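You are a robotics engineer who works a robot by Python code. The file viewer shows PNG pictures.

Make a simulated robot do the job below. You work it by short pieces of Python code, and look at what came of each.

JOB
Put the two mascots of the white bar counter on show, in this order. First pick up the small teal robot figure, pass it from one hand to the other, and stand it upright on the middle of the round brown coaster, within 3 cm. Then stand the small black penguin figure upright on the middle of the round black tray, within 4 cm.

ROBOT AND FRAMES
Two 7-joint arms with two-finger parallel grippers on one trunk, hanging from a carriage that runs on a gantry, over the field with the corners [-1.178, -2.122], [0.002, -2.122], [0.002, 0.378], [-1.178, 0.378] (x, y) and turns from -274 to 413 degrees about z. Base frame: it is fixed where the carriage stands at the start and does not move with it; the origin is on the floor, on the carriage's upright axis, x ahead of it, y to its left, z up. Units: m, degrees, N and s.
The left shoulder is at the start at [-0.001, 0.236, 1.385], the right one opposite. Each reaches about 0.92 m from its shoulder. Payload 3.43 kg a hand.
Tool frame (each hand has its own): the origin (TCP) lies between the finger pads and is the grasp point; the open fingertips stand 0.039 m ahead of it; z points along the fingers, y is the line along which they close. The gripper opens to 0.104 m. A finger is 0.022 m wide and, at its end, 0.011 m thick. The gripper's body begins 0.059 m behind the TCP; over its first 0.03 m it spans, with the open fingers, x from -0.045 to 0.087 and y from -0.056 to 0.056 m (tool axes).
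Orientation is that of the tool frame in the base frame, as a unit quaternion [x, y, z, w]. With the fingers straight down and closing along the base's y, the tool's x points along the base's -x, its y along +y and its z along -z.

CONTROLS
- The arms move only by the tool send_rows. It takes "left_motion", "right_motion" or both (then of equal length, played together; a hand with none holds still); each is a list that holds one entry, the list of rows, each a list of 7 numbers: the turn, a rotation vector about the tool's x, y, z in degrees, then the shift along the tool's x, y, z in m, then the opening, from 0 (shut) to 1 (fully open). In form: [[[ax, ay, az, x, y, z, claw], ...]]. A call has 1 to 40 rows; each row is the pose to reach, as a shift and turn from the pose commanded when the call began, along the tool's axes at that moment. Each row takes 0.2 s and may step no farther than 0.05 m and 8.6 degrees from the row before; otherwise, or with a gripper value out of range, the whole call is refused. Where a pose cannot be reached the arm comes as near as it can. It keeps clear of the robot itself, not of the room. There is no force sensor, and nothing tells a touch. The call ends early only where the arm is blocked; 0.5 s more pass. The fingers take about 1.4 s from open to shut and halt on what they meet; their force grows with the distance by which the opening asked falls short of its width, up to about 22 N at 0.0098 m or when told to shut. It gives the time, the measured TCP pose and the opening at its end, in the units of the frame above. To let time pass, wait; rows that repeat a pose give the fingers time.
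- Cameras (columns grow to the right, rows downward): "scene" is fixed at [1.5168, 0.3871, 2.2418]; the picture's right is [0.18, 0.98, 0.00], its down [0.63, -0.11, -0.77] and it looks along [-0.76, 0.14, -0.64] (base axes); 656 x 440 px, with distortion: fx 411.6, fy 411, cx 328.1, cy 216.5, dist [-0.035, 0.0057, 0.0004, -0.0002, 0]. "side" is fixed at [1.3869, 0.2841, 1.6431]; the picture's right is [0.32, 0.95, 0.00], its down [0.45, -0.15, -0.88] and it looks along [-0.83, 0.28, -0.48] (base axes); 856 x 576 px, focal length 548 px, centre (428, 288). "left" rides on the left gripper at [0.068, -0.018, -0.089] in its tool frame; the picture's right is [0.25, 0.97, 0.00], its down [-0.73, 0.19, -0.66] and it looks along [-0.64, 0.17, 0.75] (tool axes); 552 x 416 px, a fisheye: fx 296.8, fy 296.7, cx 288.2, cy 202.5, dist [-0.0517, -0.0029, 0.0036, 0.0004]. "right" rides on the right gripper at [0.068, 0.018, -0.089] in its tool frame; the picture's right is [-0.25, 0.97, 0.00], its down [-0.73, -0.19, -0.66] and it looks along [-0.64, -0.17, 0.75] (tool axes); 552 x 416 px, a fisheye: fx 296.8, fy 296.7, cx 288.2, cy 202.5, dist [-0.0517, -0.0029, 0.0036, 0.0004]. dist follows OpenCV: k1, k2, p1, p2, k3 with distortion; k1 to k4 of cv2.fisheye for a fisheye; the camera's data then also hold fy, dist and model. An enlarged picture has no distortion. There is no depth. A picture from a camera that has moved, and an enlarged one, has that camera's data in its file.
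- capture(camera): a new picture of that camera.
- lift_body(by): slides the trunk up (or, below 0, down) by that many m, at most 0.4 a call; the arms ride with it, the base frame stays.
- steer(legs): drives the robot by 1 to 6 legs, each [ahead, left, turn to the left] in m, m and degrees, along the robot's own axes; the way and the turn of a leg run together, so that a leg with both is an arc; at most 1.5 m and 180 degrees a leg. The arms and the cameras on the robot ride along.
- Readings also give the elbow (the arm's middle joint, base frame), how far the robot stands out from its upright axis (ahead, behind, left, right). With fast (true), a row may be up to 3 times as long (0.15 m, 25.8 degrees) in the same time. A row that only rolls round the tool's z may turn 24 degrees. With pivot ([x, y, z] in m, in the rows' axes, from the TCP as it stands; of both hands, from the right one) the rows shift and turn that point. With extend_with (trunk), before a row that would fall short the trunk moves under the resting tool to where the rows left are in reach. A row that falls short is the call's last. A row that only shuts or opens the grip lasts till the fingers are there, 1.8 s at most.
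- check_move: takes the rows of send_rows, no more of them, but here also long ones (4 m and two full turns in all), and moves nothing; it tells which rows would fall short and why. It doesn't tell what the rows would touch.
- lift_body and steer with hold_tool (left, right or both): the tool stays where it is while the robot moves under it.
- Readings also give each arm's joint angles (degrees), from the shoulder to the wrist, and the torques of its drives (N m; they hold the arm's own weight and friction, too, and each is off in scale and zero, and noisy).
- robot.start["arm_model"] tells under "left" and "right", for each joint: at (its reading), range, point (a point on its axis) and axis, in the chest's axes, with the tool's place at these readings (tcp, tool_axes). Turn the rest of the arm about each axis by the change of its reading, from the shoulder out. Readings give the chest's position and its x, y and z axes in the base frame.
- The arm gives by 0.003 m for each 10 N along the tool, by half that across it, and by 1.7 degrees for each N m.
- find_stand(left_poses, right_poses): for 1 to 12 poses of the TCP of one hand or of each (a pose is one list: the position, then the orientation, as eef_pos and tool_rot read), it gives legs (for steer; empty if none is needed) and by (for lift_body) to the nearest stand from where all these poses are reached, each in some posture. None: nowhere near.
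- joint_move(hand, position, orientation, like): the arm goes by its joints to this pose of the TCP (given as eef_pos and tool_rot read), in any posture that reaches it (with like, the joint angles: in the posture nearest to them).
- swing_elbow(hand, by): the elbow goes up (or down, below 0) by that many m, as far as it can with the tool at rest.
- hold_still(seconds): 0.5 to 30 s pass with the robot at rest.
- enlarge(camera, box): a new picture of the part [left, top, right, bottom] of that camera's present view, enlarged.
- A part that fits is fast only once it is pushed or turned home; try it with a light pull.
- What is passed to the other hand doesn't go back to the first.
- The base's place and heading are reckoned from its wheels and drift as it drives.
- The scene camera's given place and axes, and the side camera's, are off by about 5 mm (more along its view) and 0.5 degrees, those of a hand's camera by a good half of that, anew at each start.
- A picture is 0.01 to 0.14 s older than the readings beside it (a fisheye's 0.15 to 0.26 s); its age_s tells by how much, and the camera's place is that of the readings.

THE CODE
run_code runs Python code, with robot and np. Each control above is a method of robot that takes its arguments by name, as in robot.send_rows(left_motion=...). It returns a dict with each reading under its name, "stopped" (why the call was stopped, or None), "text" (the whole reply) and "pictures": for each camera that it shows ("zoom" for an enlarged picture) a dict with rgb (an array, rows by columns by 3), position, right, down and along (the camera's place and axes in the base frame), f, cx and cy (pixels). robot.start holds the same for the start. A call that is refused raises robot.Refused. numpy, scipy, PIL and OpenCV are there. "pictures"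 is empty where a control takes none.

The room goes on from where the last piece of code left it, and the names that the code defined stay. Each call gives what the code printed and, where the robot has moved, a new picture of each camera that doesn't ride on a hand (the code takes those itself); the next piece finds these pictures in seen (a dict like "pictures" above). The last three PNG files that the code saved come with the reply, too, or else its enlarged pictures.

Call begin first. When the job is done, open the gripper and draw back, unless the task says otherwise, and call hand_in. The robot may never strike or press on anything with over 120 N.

Request:
begin()

```text
The code runs in /workdir/runs/start0.
clock: 0.0
left_eef_pos: [0.3919, 0.4519, 1.1401]
left_tool_rot: [-0.001, 1.0, 0.001, 0.001]
left_width: 0.104
left_joint angles: [28.6, -24.3, 92.0, 50.3, 105.8, 163.8, 77.2]
left_joint torques: [-1.54, 13.91, 15.17, 9.56, -0.1, 0.12, -0.16]
left_elbow: [0.0827, 0.2829, 1.2088]
right_eef_pos: [0.475, 0.0343, 1.169]
right_tool_rot: [0.0, 1.0, 0.0, 0.0]
right_width: 0.1041
right_joint angles: [-29.6, 11.5, 70.4, 36.2, 105.9, 163.7, 135.5]
right_joint torques: [0.61, 18.29, 17.01, 9.79, 0.02, 0.02, -0.04]
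right_elbow: [0.1705, -0.1381, 1.2422]
trunk travel left (down, up): [-0.398, 0.242]
robot x, y, heading: [-0.0013, -0.0005, 0.1]
stands out: [0.539, 0.144, 0.516, 0.333]
chest position: [-0.0018, -0.0005, 1.3845]
chest axes: [[1.0, 0.0, 0.0], [0.0, 1.0, 0.0], [0.0, 0.0, 1.0]]
at 0 s; pictures: scene, side
```

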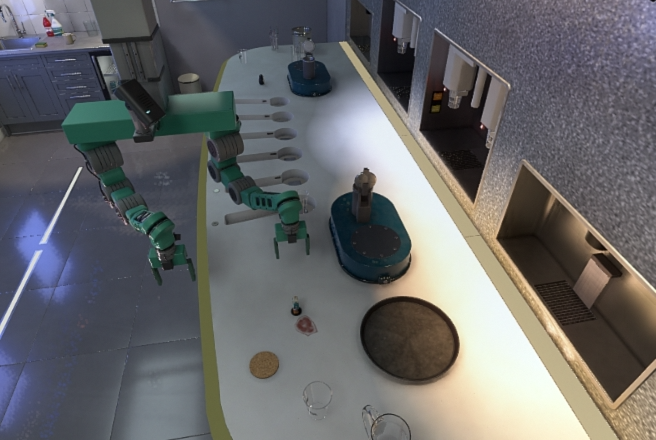

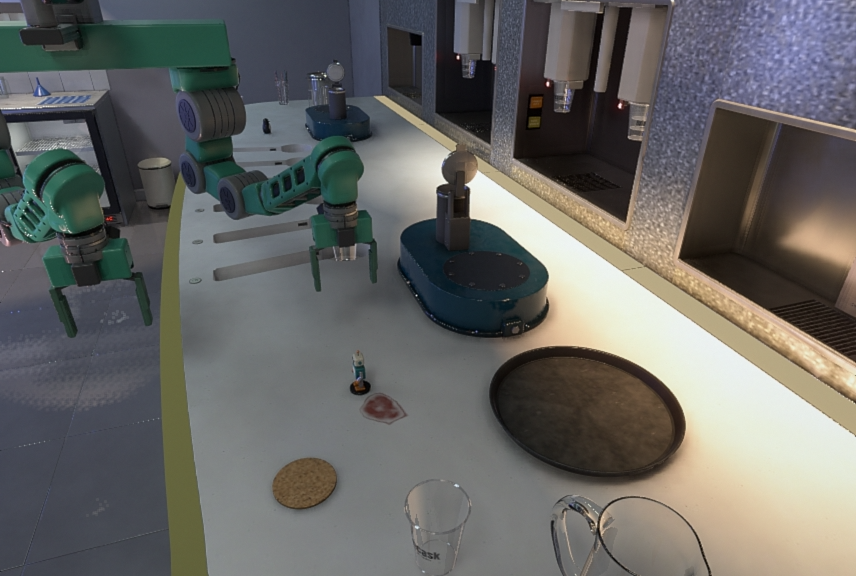

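```python
import numpy as np, json
from PIL import Image
s=robot.start
for k,v in s.items():
    if k not in('pictures','text'): print(k,v)
for c,p in s['pictures'].items():
    print(c,{k:(v if k!='rgb' else v.shape) for k,v in p.items()})
def save(p,name): Image.fromarray(p['rgb']).save(name)
z1=robot.enlarge(camera='side',box=[300,330,440,430]); save(z1['pictures']['zoom'],'z1.png')
z2=robot.enlarge(camera='side',box=[220,60,380,160]); save(z2['pictures']['zoom'],'z2.png')
z3=robot.enlarge(camera='scene',box=[220,20,340,110]); save(z3['pictures']['zoom'],'z3.png')
print({k:(v if k!='rgb' else v.shape) for k,v in z1['pictures']['zoom'].items()})
```

```text
stopped None
clock 0.0
left_eef_pos [0.3919, 0.4519, 1.1401]
left_tool_rot [-0.001, 1.0, 0.001, 0.001]
left_width 0.104
left_joint angles [28.6, -24.3, 92.0, 50.3, 105.8, 163.8, 77.2]
left_joint torques [-1.54, 13.91, 15.17, 9.56, -0.1, 0.12, -0.16]
left_elbow [0.0827, 0.2829, 1.2088]
right_eef_pos [0.475, 0.0343, 1.169]
right_tool_rot [0.0, 1.0, 0.0, 0.0]
right_width 0.1041
right_joint angles [-29.6, 11.5, 70.4, 36.2, 105.9, 163.7, 135.5]
right_joint torques [0.61, 18.29, 17.01, 9.79, 0.02, 0.02, -0.04]
right_elbow [0.1705, -0.1381, 1.2422]
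trunk travel left (down, up) [-0.398, 0.242]
robot x, y, heading [-0.0013, -0.0005, 0.1]
stands out [0.539, 0.144, 0.516, 0.333]
chest position [-0.0018, -0.0005, 1.3845]
chest axes [[1.0, 0.0, 0.0], [0.0, 1.0, 0.0], [0.0, 0.0, 1.0]]
arm_model {'left': {'at': [28.63, -24.25, 92.0, 50.3, 105.85, 163.84, 77.21], 'range': [[-107.0, 107.0], [-66.0, 124.0], [-26.0, 95.0], [2.0, 147.0], [-164.0, 164.0], [-164.0, 164.0], [-172.0, 172.0]], 'point': [[0.0, 0.2359, 0.1028], [0.0, 0.2359, 0.0], [-0.0583, 0.2041, -0.1474], [0.0855, 0.2826, -0.1739], [0.1944, 0.342, -0.1504], [0.3928, 0.4503, -0.03], [0.3928, 0.4503, -0.1]], 'axis': [[0.0, 0.0, 1.0], [0.4792, -0.8777, 0.0], [0.4792, -0.8777, 0.0], [0.4792, -0.8777, 0.0], [-0.7747, -0.4229, -0.4701], [-0.8445, -0.1916, 0.5001], [-0.0001, 0.0, 1.0]], 'slides': [False, False, False, False, False, False, False], 'tcp': [0.3928, 0.4503, -0.2445], 'tool_axes': [[-1.0, 0.0001, -0.0001], [0.0001, 1.0, 0.0], [0.0001, 0.0, -1.0]]}, 'right': {'at': [-29.6, 11.46, 70.38, 36.18, 105.93, 163.75, 135.53], 'range': [[-107.0, 107.0], [-66.0, 124.0], [-26.0, 95.0], [2.0, 147.0], [-164.0, 164.0], [-164.0, 164.0], [-172.0, 172.0]], 'point': [[0.0, -0.2359, 0.1028], [0.0, -0.2359, 0.0], [0.0279, -0.22, -0.1585], [0.1717, -0.1384, -0.1443], [0.2796, -0.0771, -0.1208], [0.4762, 0.0345, -0.0005], [0.4762, 0.0345, -0.0705]], 'axis': [[0.0, 0.0, -1.0], [0.4939, -0.8695, 0.0], [0.4939, -0.8695, 0.0], [0.4939, -0.8695, 0.0], [0.7676, 0.436, 0.4697], [0.6067, 0.6179, -0.5002], [0.0, 0.0, -1.0]], 'slides': [False, False, False, False, False, False, False], 'tcp': [0.4762, 0.0345, -0.215], 'tool_axes': [[-1.0, 0.0, 0.0], [0.0, 1.0, 0.0], [0.0, 0.0, -1.0]]}}
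scene {'position': array([1.5168, 0.3871, 2.2418]), 'right': array([0.1781, 0.984 , 0.    ]), 'down': array([ 0.6276, -0.1136, -0.7702]), 'along': array([-0.7579,  0.1372, -0.6378]), 'f': 411.6, 'cx': 328.1, 'cy': 216.5, 'fy': 411.0, 'dist': array([-0.035 ,  0.0057,  0.0004, -0.0002,  0.    ]), 'model': 'radial', 'age_s': 0.051, 'rgb': (440, 656, 3)}
right {'position': array([0.4067, 0.0525, 1.2582]), 'right': array([2.530e-01, 9.675e-01, 6.000e-04]), 'down': array([ 0.7307, -0.1915,  0.6553]), 'along': array([ 0.634 , -0.1654, -0.7554]), 'f': 296.8, 'cx': 288.2, 'cy': 202.5, 'fy': 296.7, 'dist': array([-0.0517, -0.0029,  0.0036,  0.0004]), 'model': 'fisheye', 'age_s': 0.233, 'rgb': (416, 552, 3)}
left {'position': array([0.3234, 0.4314, 1.2295]), 'right': array([-2.526e-01,  9.675e-01,  8.000e-04]), 'down': array([0.7294, 0.1899, 0.6572]), 'along': array([ 0.6356,  0.1667, -0.7538]), 'f': 296.8, 'cx': 288.2, 'cy': 202.5, 'fy': 296.7, 'dist': array([-0.0517, -0.0029,  0.0036,  0.0004]), 'model': 'fisheye', 'age_s': 0.22, 'rgb': (416, 552, 3)}
side {'position': array([1.3869, 0.2841, 1.6431]), 'right': array([0.3196, 0.9475, 0.    ]), 'down': array([ 0.4548, -0.1534, -0.8773]), 'along': array([-0.8313,  0.2804, -0.48  ]), 'f': 547.8, 'cx': 428.0, 'cy': 288.0, 'age_s': 0.075, 'rgb': (576, 856, 3)}
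{'position': array([1.3869, 0.2841, 1.6431]), 'right': array([0.3196, 0.9475, 0.    ]), 'down': array([ 0.4548, -0.1534, -0.8773]), 'along': array([-0.8313,  0.2804, -0.48  ]), 'f': 3155.2, 'cx': 762.1, 'cy': -241.9, 'age_s': 0.075, 'rgb': (576, 856, 3)}
at 0 s; pictures: z1.png, z2.png, z3.png
```

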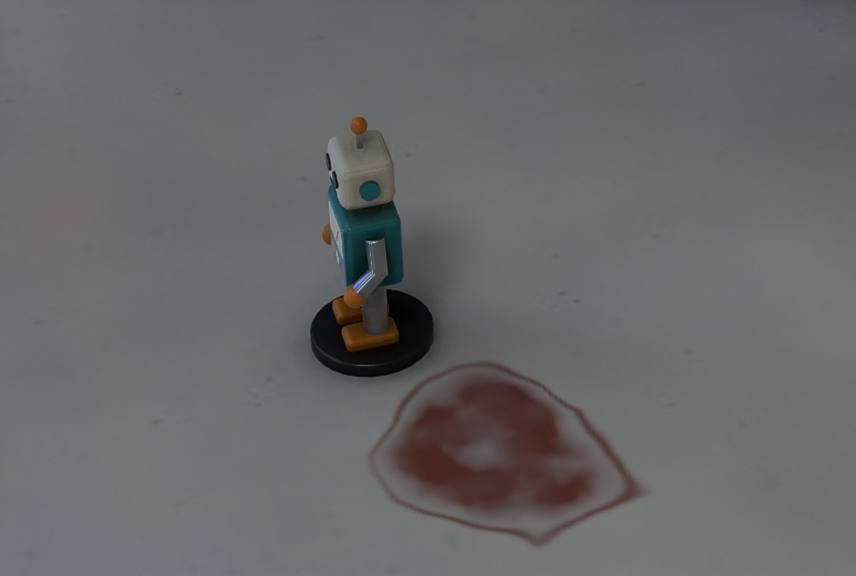

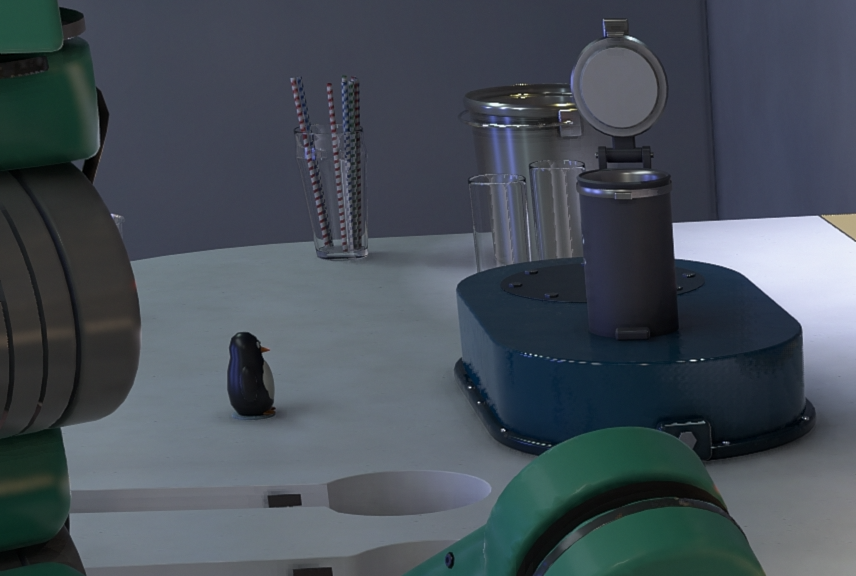

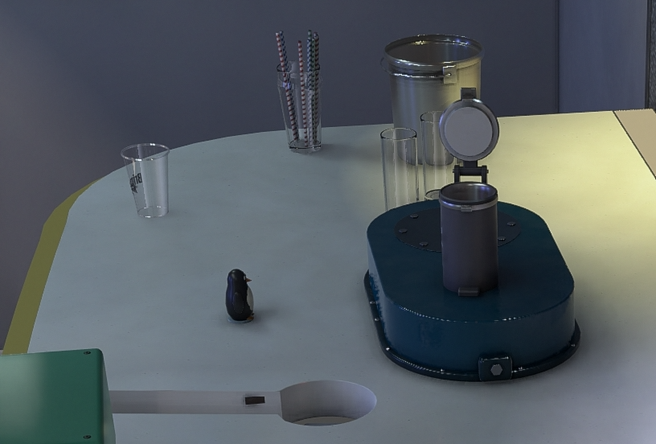

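```python
import cv2
from scipy.spatial.transform import Rotation as Rot
def ray(p,u,v):
    f=p['f']; fy=p.get('fy',f)
    m=p.get('model',None)
    K=np.array([[f,0,p['cx']],[0,fy,p['cy']],[0,0,1.]])
    pt=np.array([[[u,v]]],float)
    if m=='fisheye': x,y=cv2.fisheye.undistortPoints(pt,K,np.array(p['dist'],float).reshape(4,1))[0,0]
    elif m=='radial': x,y=cv2.undistortPoints(pt,K,np.array(p['dist'],float))[0,0]
    else: x,y=(u-p['cx'])/f,(v-p['cy'])/fy
    d=np.array(p['along'])+x*np.array(p['right'])+y*np.array(p['down'])
    return np.array(p['position'],float),d/np.linalg.norm(d)
def proj(p,X):
    d=np.array(X,float)-np.array(p['position'])
    c=np.array([d@p['right'],d@p['down'],d@p['along']])
    f=p['f']; fy=p.get('fy',f); m=p.get('model',None)
    K=np.array([[f,0,p['cx']],[0,fy,p['cy']],[0,0,1.]])
    if m=='fisheye': return cv2.fisheye.projectPoints(c.reshape(1,1,3),np.zeros(3),np.zeros(3),K,np.array(p['dist'],float).reshape(4,1))[0].ravel()
    if m=='radial': return cv2.projectPoints(c.reshape(1,1,3),np.zeros(3),np.zeros(3),K,np.array(p['dist'],float))[0].ravel()
    return np.array([p['cx']+f*c[0]/c[2],p['cy']+fy*c[1]/c[2]])
def tri(*rays):
    A=np.zeros((3,3));b=np.zeros(3)
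    for o,d in rays:
        M=np.eye(3)-np.outer(d,d);A+=M;b+=M@o
    X=np.linalg.solve(A,b)
    return X,[float(np.linalg.norm((np.eye(3)-np.outer(d,d))@(X-o))) for o,d in rays]
def onz(p,u,v,z):
    o,d=ray(p,u,v); return o+d*(z-o[2])/d[2]
np.set_printoptions(precision=4,suppress=True)
P=s['pictures']
for n,a,b in [('teal base',(296,311),(360,387)),('coaster',(264,364),(304.5,482.5)),('tray',(409,338),(587,408)),('penguin',(261,83),(267,133)),('stain',(306,325),(382,407))]:
    print(n,tri(ray(P['scene'],*a),ray(P['side'],*b)))
save(P['left'],'l.png');save(P['right'],'r.png')
z=robot.enlarge(camera='scene',box=[230,270,350,390]); zs=z['pictures']['zoom']; save(zs,'z3.png')
```

```text
teal base (array([0.5016, 0.4391, 0.9247]), [0.0035101367458215418, 0.003510136745821679])
coaster (array([0.7018, 0.2993, 0.9104]), [0.003989422401231716, 0.003989422401231685])
tray (array([0.7038, 0.84  , 0.9262]), [0.0016734540134032655, 0.001673454013403163])
penguin (array([-1.8541,  0.4276,  0.9296]), [0.00416861113778314, 0.004168611137783197])
stain (array([0.5683, 0.4687, 0.9178]), [0.004145157888352342, 0.00414515788835241])
at 0 s; pictures: l.png, r.png, z3.png
```

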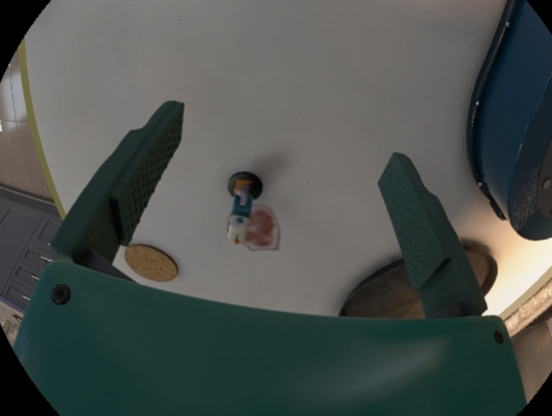

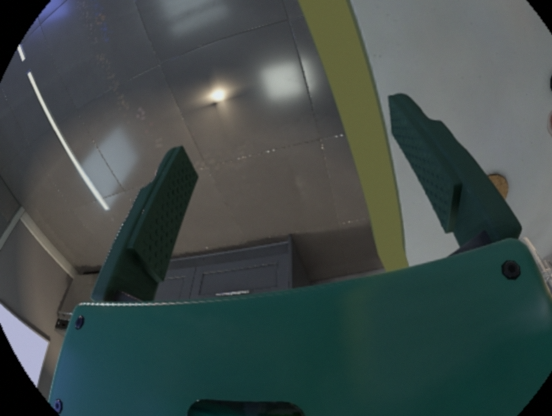

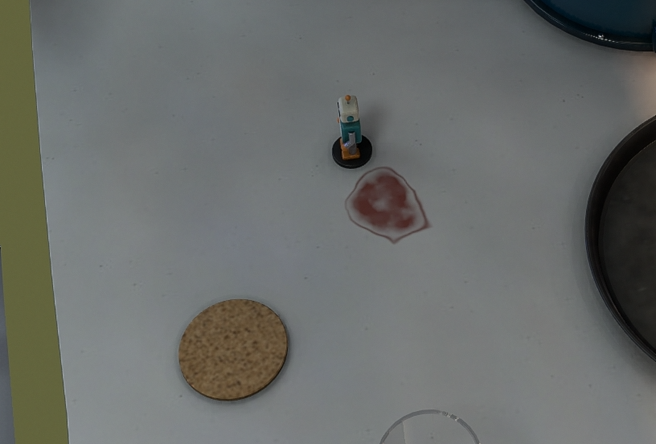

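```python
zl=robot.enlarge(camera='left',box=[190,155,300,260])['pictures']['zoom']; save(zl,'z1.png')
zsd=robot.enlarge(camera='side',box=[310,335,420,409])['pictures']['zoom']; save(zsd,'z2.png')
zsc=robot.enlarge(camera='scene',box=[250,280,340,340])['pictures']['zoom']; save(zsc,'z3.png')
for z in (zl,zsd,zsc): print({k:(v if k!='rgb' else v.shape) for k,v in z.items()})
```

```text
{'position': array([0.3234, 0.4314, 1.2295]), 'right': array([-0.2526,  0.9675,  0.0008]), 'down': array([0.7294, 0.1899, 0.6572]), 'along': array([ 0.6356,  0.1667, -0.7538]), 'f': 1410.1, 'cx': 495.1, 'cy': 250.0, 'age_s': 0.22, 'rgb': (552, 552, 3)}
{'position': array([1.3869, 0.2841, 1.6431]), 'right': array([0.3196, 0.9475, 0.    ]), 'down': array([ 0.4548, -0.1534, -0.8773]), 'along': array([-0.8313,  0.2804, -0.48  ]), 'f': 4262.6, 'cx': 918.3, 'cy': -365.7, 'age_s': 0.075, 'rgb': (576, 856, 3)}
{'position': array([1.5168, 0.3871, 2.2418]), 'right': array([0.1781, 0.984 , 0.    ]), 'down': array([ 0.6276, -0.1136, -0.7702]), 'along': array([-0.7579,  0.1372, -0.6378]), 'f': 2987.3, 'cx': 569.0, 'cy': -459.8, 'age_s': 0.051, 'rgb': (444, 656, 3)}
at 0 s; pictures: z1.png, z2.png, z3.png
```

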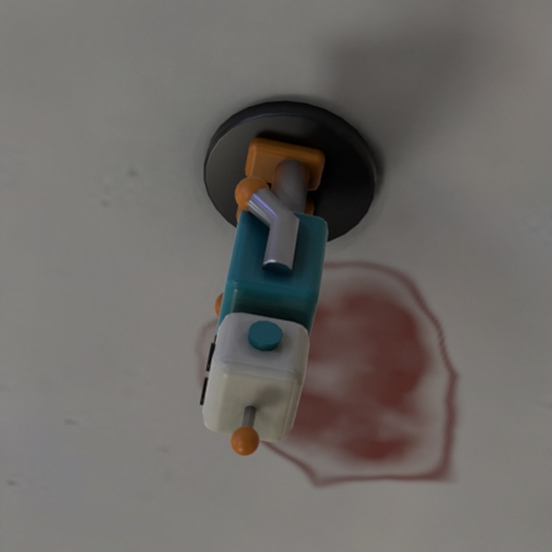

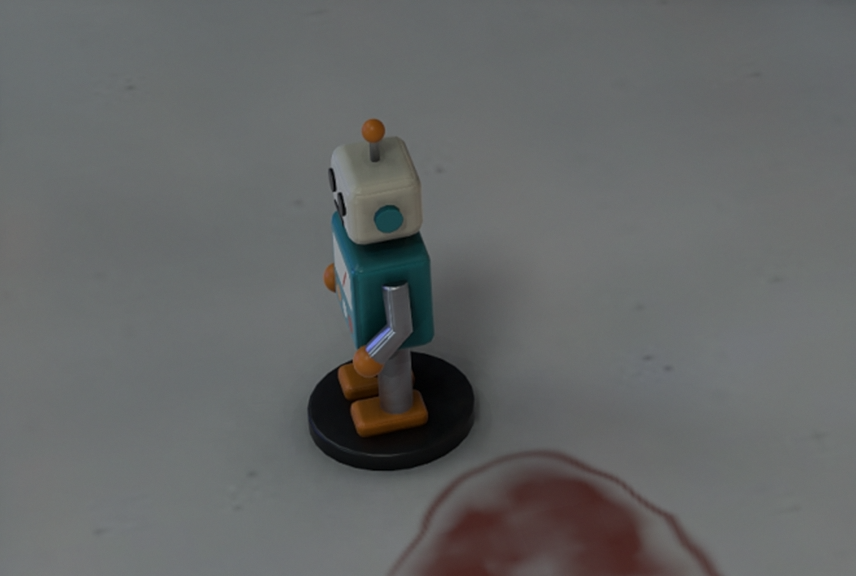

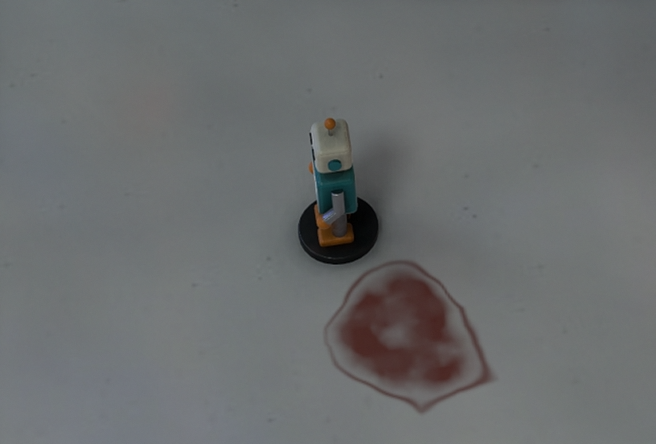

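```python
print('ball',tri(ray(zl,245,440),ray(zsd,373,131),ray(zsc,330,123.5)))
print('ball L+side',tri(ray(zl,245,440),ray(zsd,373,131)))
print('ball L+scene',tri(ray(zl,245,440),ray(zsc,330,123.5)))
print('base top',tri(ray(zl,290,177),ray(zsd,391,404),ray(zsc,338.5,228)))
print('base top L+side',tri(ray(zl,290,177),ray(zsd,391,404)))
print('stain tip',tri(ray(zl,452,478),ray(zsc,493,379)))
print('stain tip2',tri(ray(zl,318,484),ray(zsc,421,411)))
z=0.922
a=onz(zl,204,175,z);b=onz(zl,376,180,z);print(a,b,np.linalg.norm(a-b))
a=onz(zsd,308,408,z);b=onz(zsd,474,400,z);print(a,b,np.linalg.norm(a-b))
print('ear -x',onz(zl,265,335,0.995),'ear +x',onz(zsd,388,218,0.995))
print('foot',onz(zl,250,138,0.928),onz(zl,324,152,0.928))
print('foot side',onz(zsd,355,418,0.928),onz(zsd,427,405,0.928))
```

```text
ball (array([0.5364, 0.4365, 1.0449]), [0.0020371879813333633, 0.007992483762488518, 0.00727407297381317])
ball L+side (array([0.5415, 0.4336, 1.0425]), [0.0036442819114655993, 0.0036442819114655563])
ball L+scene (array([0.5342, 0.4395, 1.0495]), [0.0025004752085362653, 0.002500475208536288])
base top (array([0.5373, 0.4362, 0.9612]), [0.0018537664777863105, 0.007993246903926741, 0.0074737447383989245])
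base top L+side (array([0.541 , 0.4332, 0.9585]), [0.0037707248038389607, 0.003770724803838868])
stain tip (array([0.6387, 0.5042, 0.9616]), [0.0032514760907649937, 0.0032514760907648805])
stain tip2 (array([0.6506, 0.4662, 0.962 ]), [0.0029927859630591675, 0.0029927859630591155])
[0.5763 0.4146 0.922 ] [0.5661 0.4609 0.922 ] 0.04747241529474518
[0.4906 0.416  0.922 ] [0.5014 0.4584 0.922 ] 0.04375090992011909
ear -x [0.56   0.4381 0.995 ] ear +x [0.5135 0.4369 0.995 ]
foot [0.5559 0.4252 0.928 ] [0.5555 0.445  0.928 ]
foot side [0.5061 0.4257 0.928 ] [0.5069 0.4447 0.928 ]
at 0 s; pictures: none, as the robot has not moved
```

```python
import time
from scipy.spatial.transform import Slerp
ST={'r':robot.start}
def upd(r):
    if 'left_eef_pos' in r: ST['r']=r
    return r
def pose(h):
    r=ST['r']; return np.array(r[h+'_eef_pos'],float),Rot.from_quat(r[h+'_tool_rot'])
GR={'left':1.0,'right':1.0}
def mkrows(h,wps,claw=None,dl=0.03,da=6.0,n_min=1,ease=True):
    p0,R0=pose(h); rows=[]; pa,Ra=p0,R0
    c=GR[h] if claw is None else claw
    for p,R in wps:
        p=pa if p is None else np.array(p,float); R=Ra if R is None else R
        rv=(Ra.inv()*R).as_rotvec()
        n=int(max(n_min,np.ceil(np.linalg.norm(p-pa)/dl),np.ceil(np.degrees(np.linalg.norm(rv))/da)))
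        for i in range(1,n+1):
            t=i/n
            pi=pa+(p-pa)*t; Ri=Ra*Rot.from_rotvec(rv*t)
            rows.append([float(x) for x in np.degrees((R0.inv()*Ri).as_rotvec())]+[float(x) for x in R0.inv().apply(pi-p0)]+[float(c)])
        pa,Ra=p,R
    return rows
def show(r,hs=('left','right')):
    print('t',r.get('clock'),'stopped',r.get('stopped'),'base',r.get('robot x, y, heading'),'chest',r.get('chest position'))
    for h in hs: print(' ',h,r[h+'_eef_pos'],r[h+'_tool_rot'],'w',r[h+'_width'],'q',r[h+'_joint angles'],'elb',r[h+'_elbow'])
def move(h,p=None,R=None,claw=None,dl=0.03,da=6.0,wps=None,quiet=False,**kw):
    rows=mkrows(h,wps or [(p,R)],claw,dl,da)
    assert len(rows)<=40,len(rows)
    r=upd(robot.send_rows(**{h+'_motion':[rows]},**kw))
    if claw is not None: GR[h]=claw
    if not quiet or r['stopped']: show(r,(h,))
    return r
def chk(h,p=None,R=None,wps=None):
    rows=mkrows(h,wps or [(p,R)])
    r=robot.check_move(**{h+'_motion':[rows]}); print(r['text']); return r
def cap(c,name=None):
    r=robot.capture(camera=c); p=r['pictures'][c]
    if name: save(p,name)
    return p
def zoom(c,box,name=None):
    p=robot.enlarge(camera=c,box=[int(round(b)) for b in box])['pictures']['zoom']
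    if name: save(p,name)
    return p
def toolR(az,tilt,cam='below'):
    # tool z points toward azimuth az, tilted from straight down by tilt; camera side below (behind) or above (ahead)
    R=Rot.from_euler('z',az,degrees=True)*Rot.from_euler('y',-tilt,degrees=True)*Rot.from_quat([0,1,0,0])
    return R if cam=='below' else R*Rot.from_euler('z',180,degrees=True)
print(toolR(0,30).as_matrix())
print('cup in well?',onz(P['side'],345,258,0.955),onz(P['scene'],306,208,0.955))
for n,a,b in [('coaster',(264,364),(304.5,482.5)),('tray',(409,338),(587,408)),('penguin',(261,83),(267,133)),('cup',(318,412),(435,570)),('blue front',(372,282),(490,335))]:
    print(n,onz(P['scene'],*a,0.955),onz(P['side'],*b,0.955))
V=[]
V.append((pose('left'),P['left']))
r=move('left',[0.50,0.44,1.16],toolR(0,0)); print(r['text']); print(r['pictures'].keys())
robot.hold_still(seconds=0.5)
V.append((pose('left'),cap('left','a.png')))
```

```text
[[-0.866  0.     0.5  ]
 [ 0.     1.     0.   ]
 [-0.5    0.    -0.866]]
cup in well? [-0.0542  0.5155  0.955 ] [-0.0981  0.5665  0.955 ]
coaster [0.7305 0.306  0.955 ] [0.7419 0.2948 0.955 ]
tray [0.72   0.8293 0.955 ] [0.7329 0.8183 0.955 ]
penguin [-1.7867  0.4308  0.955 ] [-1.7421  0.4187  0.955 ]
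cup [0.9268 0.4619 0.955 ] [0.9488 0.4418 0.955 ]
blue front [0.4363 0.7663 0.955 ] [0.4499 0.7482 0.955 ]
t 1.4 stopped None base [-0.0013, -0.0005, 0.1] chest [-0.0016, -0.0004, 1.398]
  left [0.5006, 0.438, 1.1598] [0.0, 1.0, 0.001, -0.001] w 0.104 q [21.9, 6.4, 76.4, 31.6, 115.8, 152.8, 93.9] elb [0.1668, 0.3033, 1.2536]
clock: 1.4
left_eef_pos: [0.5006, 0.438, 1.1598]
left_tool_rot: [0.0, 1.0, 0.001, -0.001]
left_width: 0.104
left_joint angles: [21.9, 6.4, 76.4, 31.6, 115.8, 152.8, 93.9]
left_joint torques: [-1.24, 19.04, 15.81, 9.3, 0.05, 0.05, -0.01]
left_elbow: [0.1668, 0.3033, 1.2536]
right_eef_pos: [0.4746, 0.0343, 1.1686]
right_tool_rot: [0.0, 1.0, 0.0, 0.0]
right_width: 0.1041
right_joint angles: [-29.6, 10.9, 67.5, 39.2, 107.4, 162.2, 137.0]
right_joint torques: [0.48, 18.76, 17.16, 9.5, -0.09, 0.14, -0.06]
right_elbow: [0.1719, -0.1426, 1.2407]
left joints allow a turn about the tool's z of: [270.0, -80.0]
trunk travel left (down, up): [-0.398, 0.242]
robot x, y, heading: [-0.0013, -0.0005, 0.1]
stands out: [0.553, 0.097, 0.504, 0.333]
chest position: [-0.0016, -0.0004, 1.398]
chest axes: [[1.0, 0.0001, -0.0003], [-0.0001, 1.0, -0.0001], [0.0003, 0.0001, 1.0]]
dict_keys([])
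at 2 s; pictures: scene, side, a.png
```

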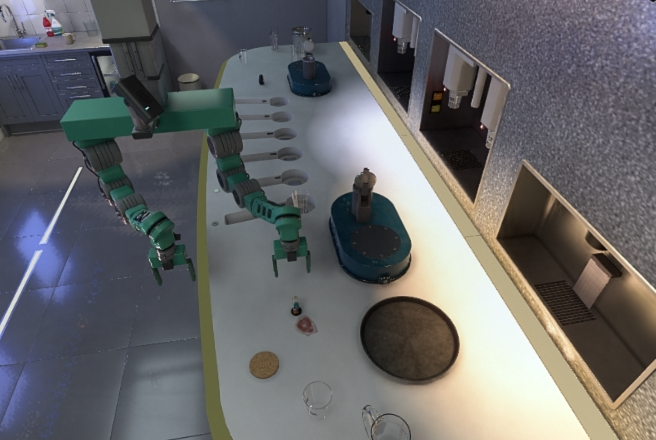

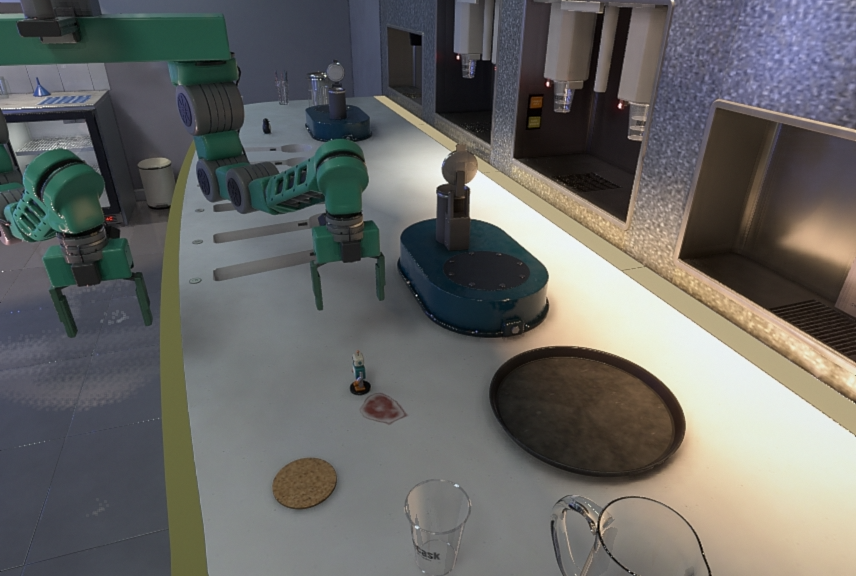

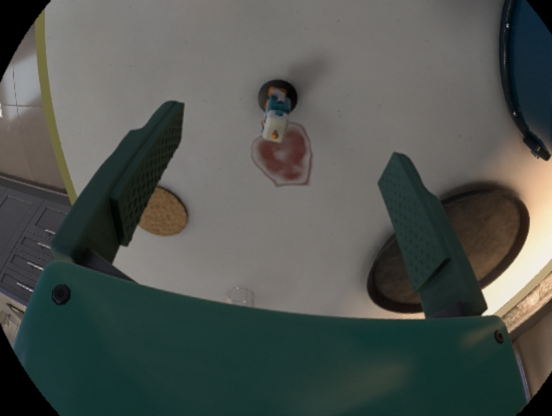

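```python
def zoomat(c,full,X,half,name=None):
    u,v=proj(full,X); return zoom(c,[u-half,v-half,u+half,v+half],name)
FIG=np.array([0.54,0.435,1.0])
zB=zoomat('left',V[-1][1],FIG,55,'z1.png')
zBc=zoomat('left',V[-1][1],[0.735,0.30,0.96],45,'z3.png')
r=move('left',[0.45,0.437,1.10],toolR(0,30),quiet=False)
robot.hold_still(seconds=0.5)
V.append((pose('left'),cap('left')))
zC=zoomat('left',V[-1][1],FIG,70,'z2.png')
```

```text
t 3.5 stopped None base [-0.0013, -0.0005, 0.1] chest [-0.0012, -0.0002, 1.3981]
  left [0.449, 0.4386, 1.1006] [0.0, 0.965, -0.004, 0.261] w 0.104 q [30.8, -26.0, 59.4, 85.2, 158.4, 112.6, 116.6] elb [0.038, 0.2619, 1.1367]
at 4 s; pictures: scene, side, z1.png, z3.png, z2.png
```

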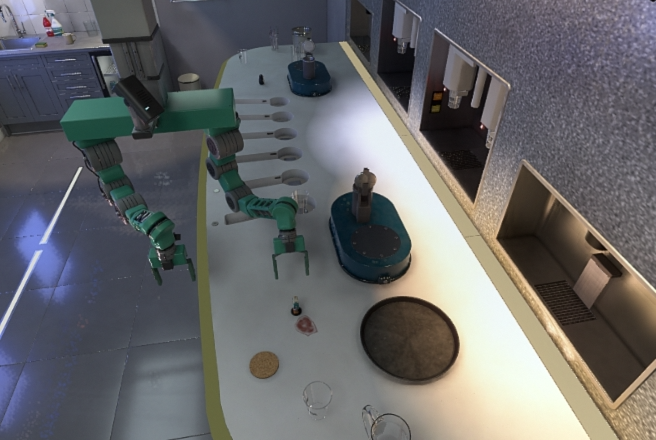

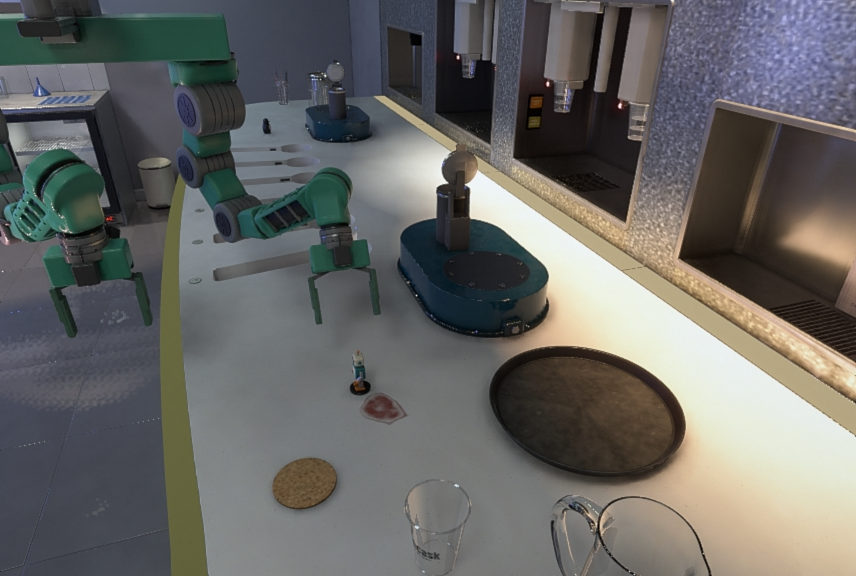

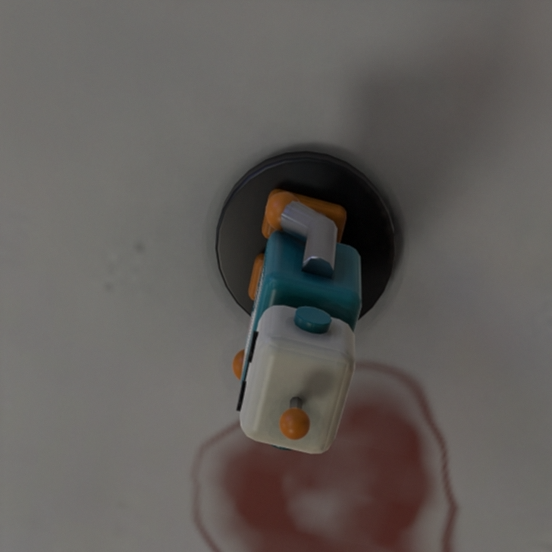

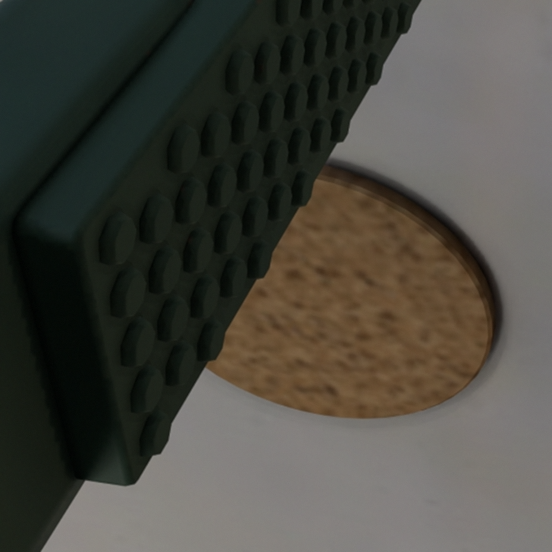

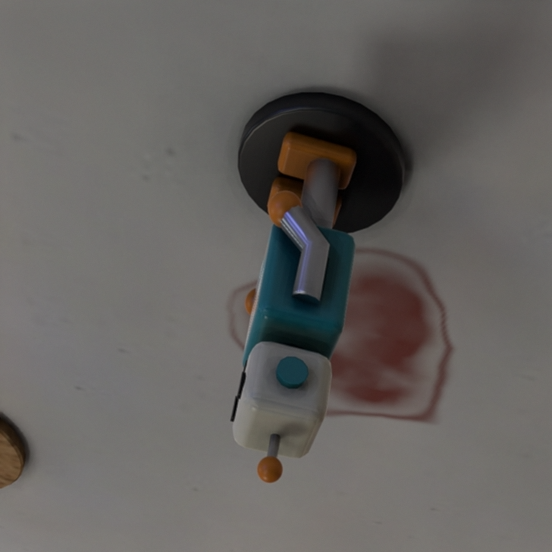

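```python
pts={'ball':[(245,440),(294.5,423.5),(270,469.5)],
'ear':[(265,335),(312,318),(292,372)],
'handnear':[(251,194),(283,208),(284,207)],
'base':[(290,177),(305,243),(321,168)],
'shoulder':[(278,265),(318,266),(307,296)]}
for n,(a,b,c) in pts.items():
    print(n,tri(ray(zl,*a),ray(zB,*b),ray(zC,*c)), tri(ray(zB,*b),ray(zC,*c))[0])
print('stain',tri(ray(zl,452,478),ray(zC,437,420)))
for z in (zl,zB,zC): print(z['position'],z['f'])
```

```text
ball (array([0.5444, 0.4385, 1.0402]), [0.0012358284831477807, 0.0008270022216219872, 0.0004885988469191063]) [0.5447 0.4391 1.0398]
ear (array([0.5316, 0.4384, 1.0224]), [0.0012536507879320807, 0.0007270824116828506, 0.000625372905055053]) [0.5318 0.439  1.0217]
handnear (array([0.5266, 0.4299, 0.9842]), [0.0015197487883818537, 0.000861296436356369, 0.0008749695427004614]) [0.5268 0.4305 0.9829]
base (array([0.5439, 0.4381, 0.954 ]), [0.0015126317568438224, 0.0006129413053536438, 0.0010111064365527491]) [0.5443 0.4387 0.9524]
shoulder (array([0.5288, 0.4385, 1.004 ]), [0.0012536131143654659, 0.0006988250650147455, 0.0006345268503437227]) [0.529  0.4392 1.0033]
stain (array([0.6507, 0.5049, 0.9503]), [0.00140346010797996, 0.001403460107980068])
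[0.3234 0.4314 1.2295] 1410.1
[0.4324 0.421  1.2507] 1258.5
[0.3451 0.4207 1.1434] 981.4
at 4 s; pictures: none, as the robot has not moved
```

```python
def onx(p,u,v,x):
    o,d=ray(p,u,v); return o+d*(x-o[0])/d[0]
print('head side corners',[onx(zC,*q,0.533) for q in [(250,342),(332,357),(246,402),(325,418)]])
print('torso side corners',[onx(zC,*q,0.5315) for q in [(272,224),(355,235),(254,308),(343,327)]])
print('head top B',[onz(zB,*q,1.031) for q in [(257,342),(352,360),(241,433),(331,453)]])
print('disc',[onz(zB,*q,0.954) for q in [(217,240),(395,248),(308,160)]])
print('far hand', onz(zB,243,365,0.984), onz(zC,256,301,0.984))
print('coaster',onz(zBc,350,293,0.955))
AM=robot.start['arm_model']
def fk(h,q,full=False):
    m=AM[h]; T=np.eye(4); pts=[]
    for i in range(7):
        a=np.array(m['axis'][i]); a=a/np.linalg.norm(a); p=np.array(m['point'][i])
        pts.append(T[:3,:3]@p+T[:3,3])
        Rm=Rot.from_rotvec(a*np.radians(q[i]-m['at'][i])).as_matrix()
        Ti=np.eye(4);Ti[:3,:3]=Rm;Ti[:3,3]=p-Rm@p; T=T@Ti
    tcp=T[:3,:3]@np.array(m['tcp'])+T[:3,3]
    Rt=T[:3,:3]@np.array(m['tool_axes']).T
    return (tcp,Rt,pts) if full else (tcp,Rt)
r=ST['r']
t,Rt=fk('left',r['left_joint angles']); print(t+r['chest position'],Rot.from_matrix(Rt).as_quat(),r['left_eef_pos'])
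from scipy.optimize import least_squares
def ik(h,p,R,chest,head,q0=None,n=12,seed=0):
    Rc=Rot.from_euler('z',head,degrees=True); pl=Rc.inv().apply(np.array(p)-np.array(chest)); Rl=Rc.inv()*R
    rg=np.array(AM[h]['range']); rng=np.random.default_rng(seed); out=[]
    starts=([np.array(q0,float)] if q0 is not None else [])+[rg[:,0]+(rg[:,1]-rg[:,0])*rng.uniform(.1,.9,7) for _ in range(n)]
    for qs in starts:
        qs=np.clip(qs,rg[:,0]+.01,rg[:,1]-.01)
        def f(q):
            t,Rt=fk(h,q); return np.r_[(t-pl)*10,(Rl.inv()*Rot.from_matrix(Rt)).as_rotvec(),1e-5*(q-qs)]
        so=least_squares(f,qs,bounds=(rg[:,0],rg[:,1]),max_nfev=80)
        e=np.linalg.norm(so.fun[:6])
        if e<0.01:
            pts=fk(h,so.x,True)[2]; out.append((so.x.round(0),(Rc.apply(pts[3])+chest).round(3)))
    return out
def pik(*a,**k):
    o=ik(*a,**k); seen_=[]
    for q,e in o:
        key=(np.sign(q[5]),round(q[6]/90),round(q[4]/90))
        if key in seen_: continue
        seen_.append(key); print('   ',q,'elb',e)
    if not o: print('    none')
ch=np.array([0,0.30,1.42])
print('L pick');pik('left',[0.535,0.439,1.04],toolR(0,30),np.array([0,0,1.42]),0)
for az in (90,70):
  print('az',az)
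  print('L hand');pik('left',[0.45,0.33,1.15],toolR(az-180,30),ch,0)
  print('R hand above');pik('right',[0.45,0.30,1.12],toolR(az,60,'above'),ch,0)
  print('R hand below');pik('right',[0.45,0.30,1.12],toolR(az,50,'below'),ch,0)
for az in (0,30,60):
  print('R place',az);pik('right',[0.72,0.29,1.01],toolR(az,60,'above'),ch,0)
```

```text
head side corners [array([0.533 , 0.4286, 1.016 ]), array([0.533 , 0.4474, 1.0146]), array([0.533 , 0.4302, 1.0311]), array([0.533 , 0.4479, 1.0304])]
torso side corners [array([0.5315, 0.4285, 0.9844]), array([0.5315, 0.4481, 0.9813]), array([0.5315, 0.428 , 1.0081]), array([0.5315, 0.4486, 1.0072])]
head top B [array([0.5348, 0.4297, 1.031 ]), array([0.5338, 0.4475, 1.031 ]), array([0.5539, 0.4305, 1.031 ]), array([0.5538, 0.4485, 1.031 ])]
disc [array([0.5482, 0.4184, 0.954 ]), array([0.5394, 0.4596, 0.954 ]), array([0.5252, 0.435 , 0.954 ])]
far hand [0.563  0.4296 0.984 ] [0.5616 0.4294 0.984 ]
coaster [0.7452 0.3104 0.955 ]
[0.4485 0.4381 1.1003] [-0.0007  0.9656 -0.0038  0.2601] [0.449, 0.4386, 1.1006]
L pick
    [ 25.   2.  23.  86. 162. 100. 125.] elb [0.098 0.282 1.128]
    [ 25. -21.  76.  44.  38. -85.  -2.] elb [0.086 0.277 1.207]
az 90
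L hand
    [-12.   1.  36.  88. 150. 151.  56.] elb [0.127 0.508 1.152]
    [ -12.  -26.   94.   42.   74. -125.  -26.] elb [0.09  0.516 1.248]
R hand above
    [  -6.  -25.   73.   53. -156.  109. -113.] elb [0.075 0.072 1.194]
    [  -6.  -31.   89.   38.   93. -106.  132.] elb [0.074 0.072 1.227]
R hand below
    [  -9.  -25.   76.   54.   86. -113.  -36.] elb [0.081 0.077 1.2  ]
az 70
L hand
    [-12.  -1.  54.  66. 140. 164.  24.] elb [0.145 0.505 1.19 ]
    [ -12.  -14.   93.   28.   84. -138.  -36.] elb [0.123 0.509 1.267]
R hand above
    [  -9.  -40.   73.   70. -153.   86.  -88.] elb [0.015 0.067 1.181]
R hand below
    [-12. -38.  76.  68.  70. -93. -28.] elb [0.03  0.07  1.187]
    [ -12.  -44.   88.   58. -164.   90.   94.] elb [0.026 0.069 1.214]
R place 0
    [-23.  26.  16.  44. 133.  40.  34.] elb [0.19  0.145 1.179]
    [ -23.   22.   32.   29.  -31.  -36. -122.] elb [0.195 0.146 1.203]
R place 30
    [ -13.   24.   17.   46. -161.   36.  -43.] elb [0.195 0.111 1.175]
R place 60
    [  -6.   50.    9.   14. -131.   59. -104.] elb [0.28  0.093 1.264]
    [  -6.   53.   -7.   31. -135.   62. -100.] elb [0.27  0.092 1.237]
at 4 s; pictures: none, as the robot has not moved
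```

```python
r=move('left',[0.46,0.437,1.17],toolR(0,20))
zo1=zoom('side',[280,120,560,350],'z1.png')
zo2=zoom('scene',[200,150,430,300],'z2.png')
zo3=zoom('scene',[230,280,480,440],'z3.png')
```

```text
t 5.1 stopped None base [-0.0013, -0.0005, 0.1] chest [-0.0015, -0.0004, 1.398]
  left [0.4595, 0.4354, 1.1696] [0.0, 0.985, 0.001, 0.171] w 0.104 q [27.2, -16.2, 71.8, 70.2, 136.8, 137.9, 104.4] elb [0.0957, 0.2829, 1.1805]
at 5 s; pictures: scene, side, z1.png, z2.png, z3.png
```

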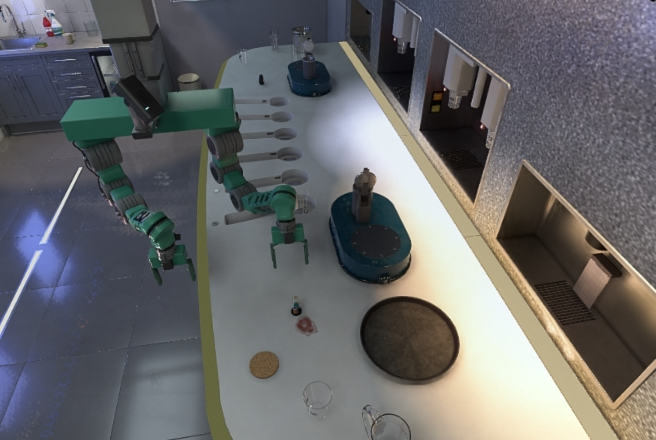

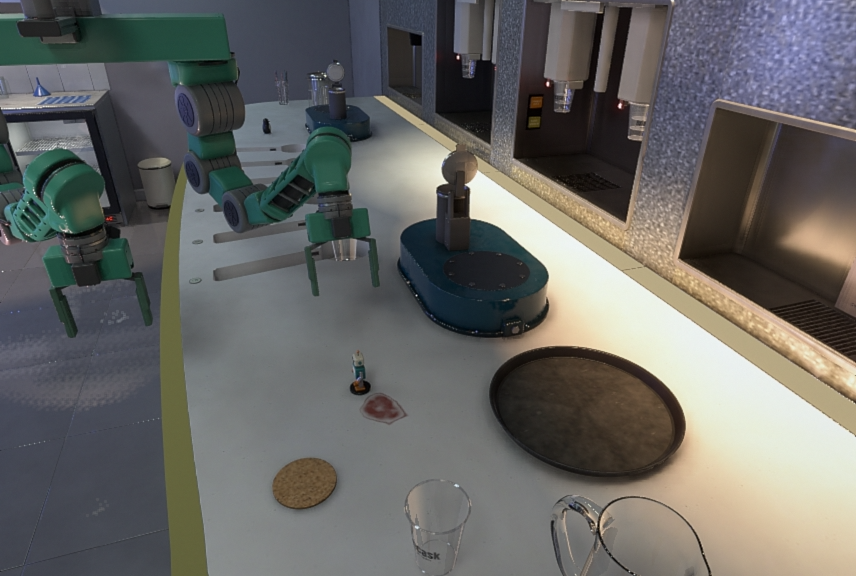

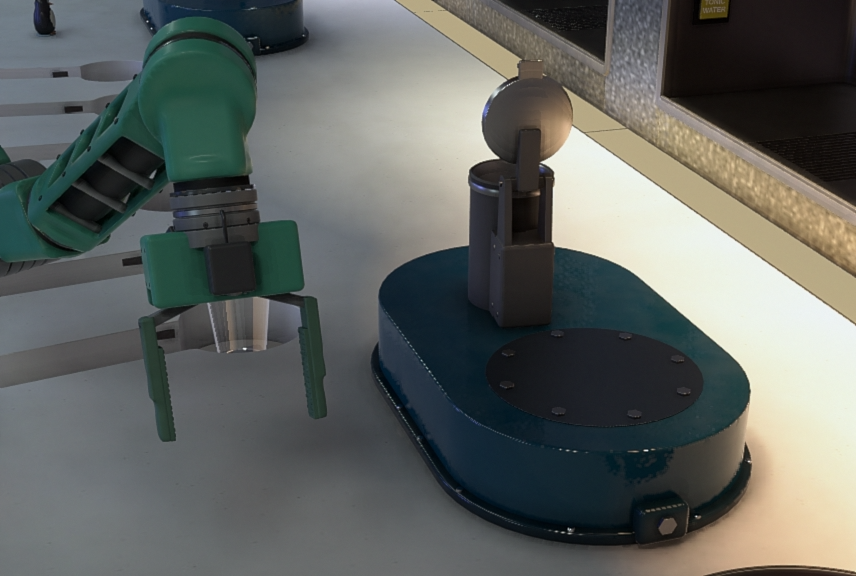

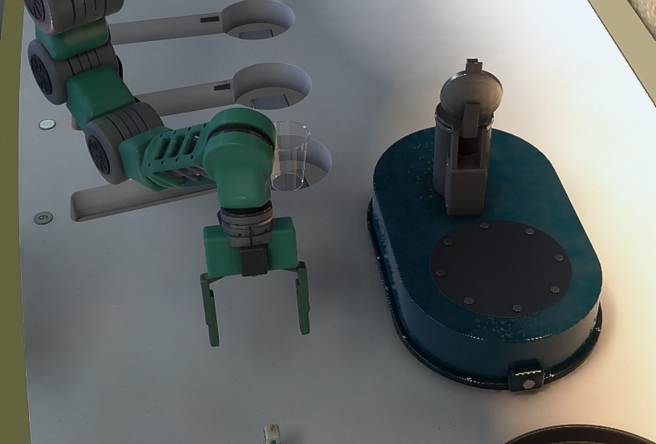

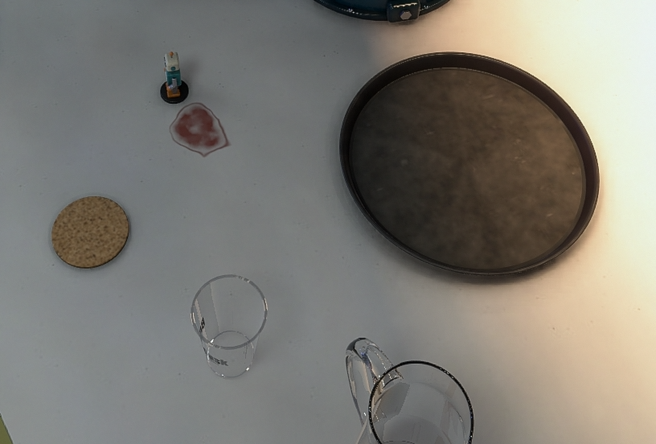

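```python
BALL=np.array([0.5444,0.4387,1.040]); BASE=np.array([0.5441,0.4384,0.954])
def corr(p,obs):
    a=np.mean([ray(p,*uv)[1] for uv,X in obs],0); b=np.mean([(X-p['position'])/np.linalg.norm(X-p['position']) for uv,X in obs],0)
    a/=np.linalg.norm(a);b/=np.linalg.norm(b); c=np.cross(a,b); print('corr deg',np.degrees(np.linalg.norm(c)))
    return Rot.from_rotvec(c)
CR={'side':corr(zsd,[((373,131),BALL),((391,404),BASE)]),'scene':corr(zsc,[((330,123.5),BALL),((338.5,228),BASE)])}
def fx(p,c):
    q=dict(p)
    for k in('right','down','along'): q[k]=CR[c].apply(p[k])
    return q
a,b=fx(zo1,'side'),fx(zo2,'scene')
print('lid top',tri(ray(a,531,62),ray(b,474,60)))
print('bolt',tri(ray(a,667,526),ray(b,529,384)))
print('plate',tri(ray(a,595,376),ray(b,501,268)))
print('cup bottom',onz(b,288,181,0.95),onz(b,288,181,0.93), 'top ray',[onz(b,289,130,z) for z in (1.0,1.04,1.08)])
print('blue left edge',onz(b,368,215,0.955),onz(b,400,335,0.955))
c=fx(zo3,'scene')
def circ(p,uvs,z):
    Q=np.array([onz(p,u,v,z)[:2] for u,v in uvs]); A=np.c_[2*Q,np.ones(len(Q))]; s_=np.linalg.lstsq(A,(Q**2).sum(1),rcond=None)[0]
    rr=np.sqrt(s_[2]+s_[0]**2+s_[1]**2); return s_[:2],rr,np.abs(np.linalg.norm(Q-s_[:2],axis=1)-rr).max()
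print('coaster',onz(c,91,231,0.955),circ(c,[(52,236),(130,226),(93,196),(88,266)],0.955))
print('tray rim',circ(c,[(340,145),(599,180),(455,52),(492,277)],0.97))
print('cup',onz(c,231,353,0.95),[onz(c,229,311,z) for z in (1.04,1.06,1.08)])
print('jug',tri(ray(c,421,410),ray(fx(P['side'],'side'),652,550)))
Sd,Sc=fx(P['side'],'side'),fx(P['scene'],'scene')
print('peng',onz(Sc,261,83,0.95),onz(Sd,267,133,0.95))
print('edge',[onz(Sc,u,v,0.95) for u,v in [(218,400),(207,300),(206,200),(212,110)]])
```

```text
corr deg 0.5282082438208855
corr deg 0.5291088577753188
lid top (array([0.1558, 0.7928, 1.3087]), [0.0028550666722815285, 0.0028550666722813524])
bolt (array([0.4765, 0.8099, 0.9685]), [2.406396737286334e-05, 2.4063967372621444e-05])
plate (array([0.3103, 0.8094, 1.0395]), [0.0008039745927881177, 0.0008039745927880761])
cup bottom [-0.0587  0.5329  0.95  ] [-0.0831  0.5352  0.93  ] top ray [array([-0.1387,  0.5471,  1.    ]), array([-0.0854,  0.5419,  1.04  ]), array([-0.0321,  0.5368,  1.08  ])]
blue left edge [0.0606 0.653  0.955 ] [0.3387 0.6512 0.955 ]
coaster [0.7481 0.3041 0.955 ] (array([0.7467, 0.3044]), np.float64(0.05034581916308102), np.float64(0.0004560614510204508))
tray rim (array([0.7333, 0.8228]), np.float64(0.17657756315441372), np.float64(0.0009919329161996449))
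cup [0.9348 0.4598 0.95  ] [array([0.9276, 0.4601, 1.04  ]), array([0.9374, 0.4589, 1.06  ]), array([0.9472, 0.4577, 1.08  ])]
jug (array([1.1092, 0.6284, 1.128 ]), [0.005072756133293635, 0.005072756133293779])
peng [-1.7136  0.4237  0.95  ] [-1.7066  0.4418  0.95  ]
edge [array([0.845 , 0.1494, 0.95  ]), array([0.4274, 0.0983, 0.95  ]), array([-0.2308,  0.0648,  0.95  ]), array([-1.2889,  0.0561,  0.95  ])]
at 5 s; pictures: none, as the robot has not moved
```

```python
r=move('left',[0.50,0.437,1.17],toolR(0,0))
robot.hold_still(seconds=0.5)
tp=pose('left')[0]
zo=zoomat('side',Sd,tp+[0,0,0.02],60); lo=cap('left')
r=move('left',claw=0.2)
r=upd(robot.hold_still(seconds=1.0)); show(r)
zc=zoomat('side',Sd,tp+[0,0,0.02],60); lc=cap('left','z2.png')
def mark(p,pts,c=None,col=(255,0,0),img=None):
    im=p['rgb'].copy() if img is None else img; q=fx(p,c) if c else p
    for X in pts:
        u,v=proj(q,X); cv2.circle(im,(int(round(u)),int(round(v))),2,col,-1)
    return im
def tpts(h,w,zt=0.039):
    p,R=pose(h); return [p+R.apply([x,sy*w/2,z]) for x in(-0.011,0.011) for sy in(-1,1) for z in (zt,0)]
Image.fromarray(np.hstack([mark(zo,tpts('left',0.104),'side'),mark(zc,tpts('left',r['left_width']),'side')])).save('z1.png')
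Image.fromarray(np.hstack([mark(lo,tpts('left',0.104)),mark(lc,tpts('left',r['left_width']))])).save('z2.png')
```

```text
t 6.6 stopped None base [-0.0013, -0.0005, 0.1] chest [-0.0013, 0.0006, 1.4046]
  left [0.5002, 0.4362, 1.1689] [0.002, 1.0, -0.001, 0.0] w 0.104 q [21.9, 6.4, 75.7, 33.0, 115.2, 153.6, 93.1] elb [0.1689, 0.3032, 1.2596]
t 8.7 stopped None base [-0.0013, -0.0005, 0.1] chest [-0.0014, 0.0006, 1.4046]
  left [0.5, 0.4363, 1.1687] [0.002, 1.0, -0.001, 0.0] w 0.0204 q [21.9, 6.3, 75.6, 33.1, 115.3, 153.5, 93.2] elb [0.1689, 0.3032, 1.2596]
t 9.7 stopped None base [-0.0013, -0.0005, 0.1] chest [-0.0014, 0.0006, 1.4046]
  left [0.5, 0.4363, 1.1687] [0.002, 1.0, -0.001, 0.0] w 0.0204 q [21.9, 6.3, 75.6, 33.1, 115.3, 153.5, 93.2] elb [0.1689, 0.3032, 1.2596]
  right [0.475, 0.0343, 1.169] [0.0, 1.0, 0.0, 0.0] w 0.1041 q [-29.6, 10.6, 65.8, 40.9, 108.4, 161.1, 138.0] elb [0.1694, -0.1406, 1.2469]
at 10 s; pictures: scene, side, z1.png, z2.png
```

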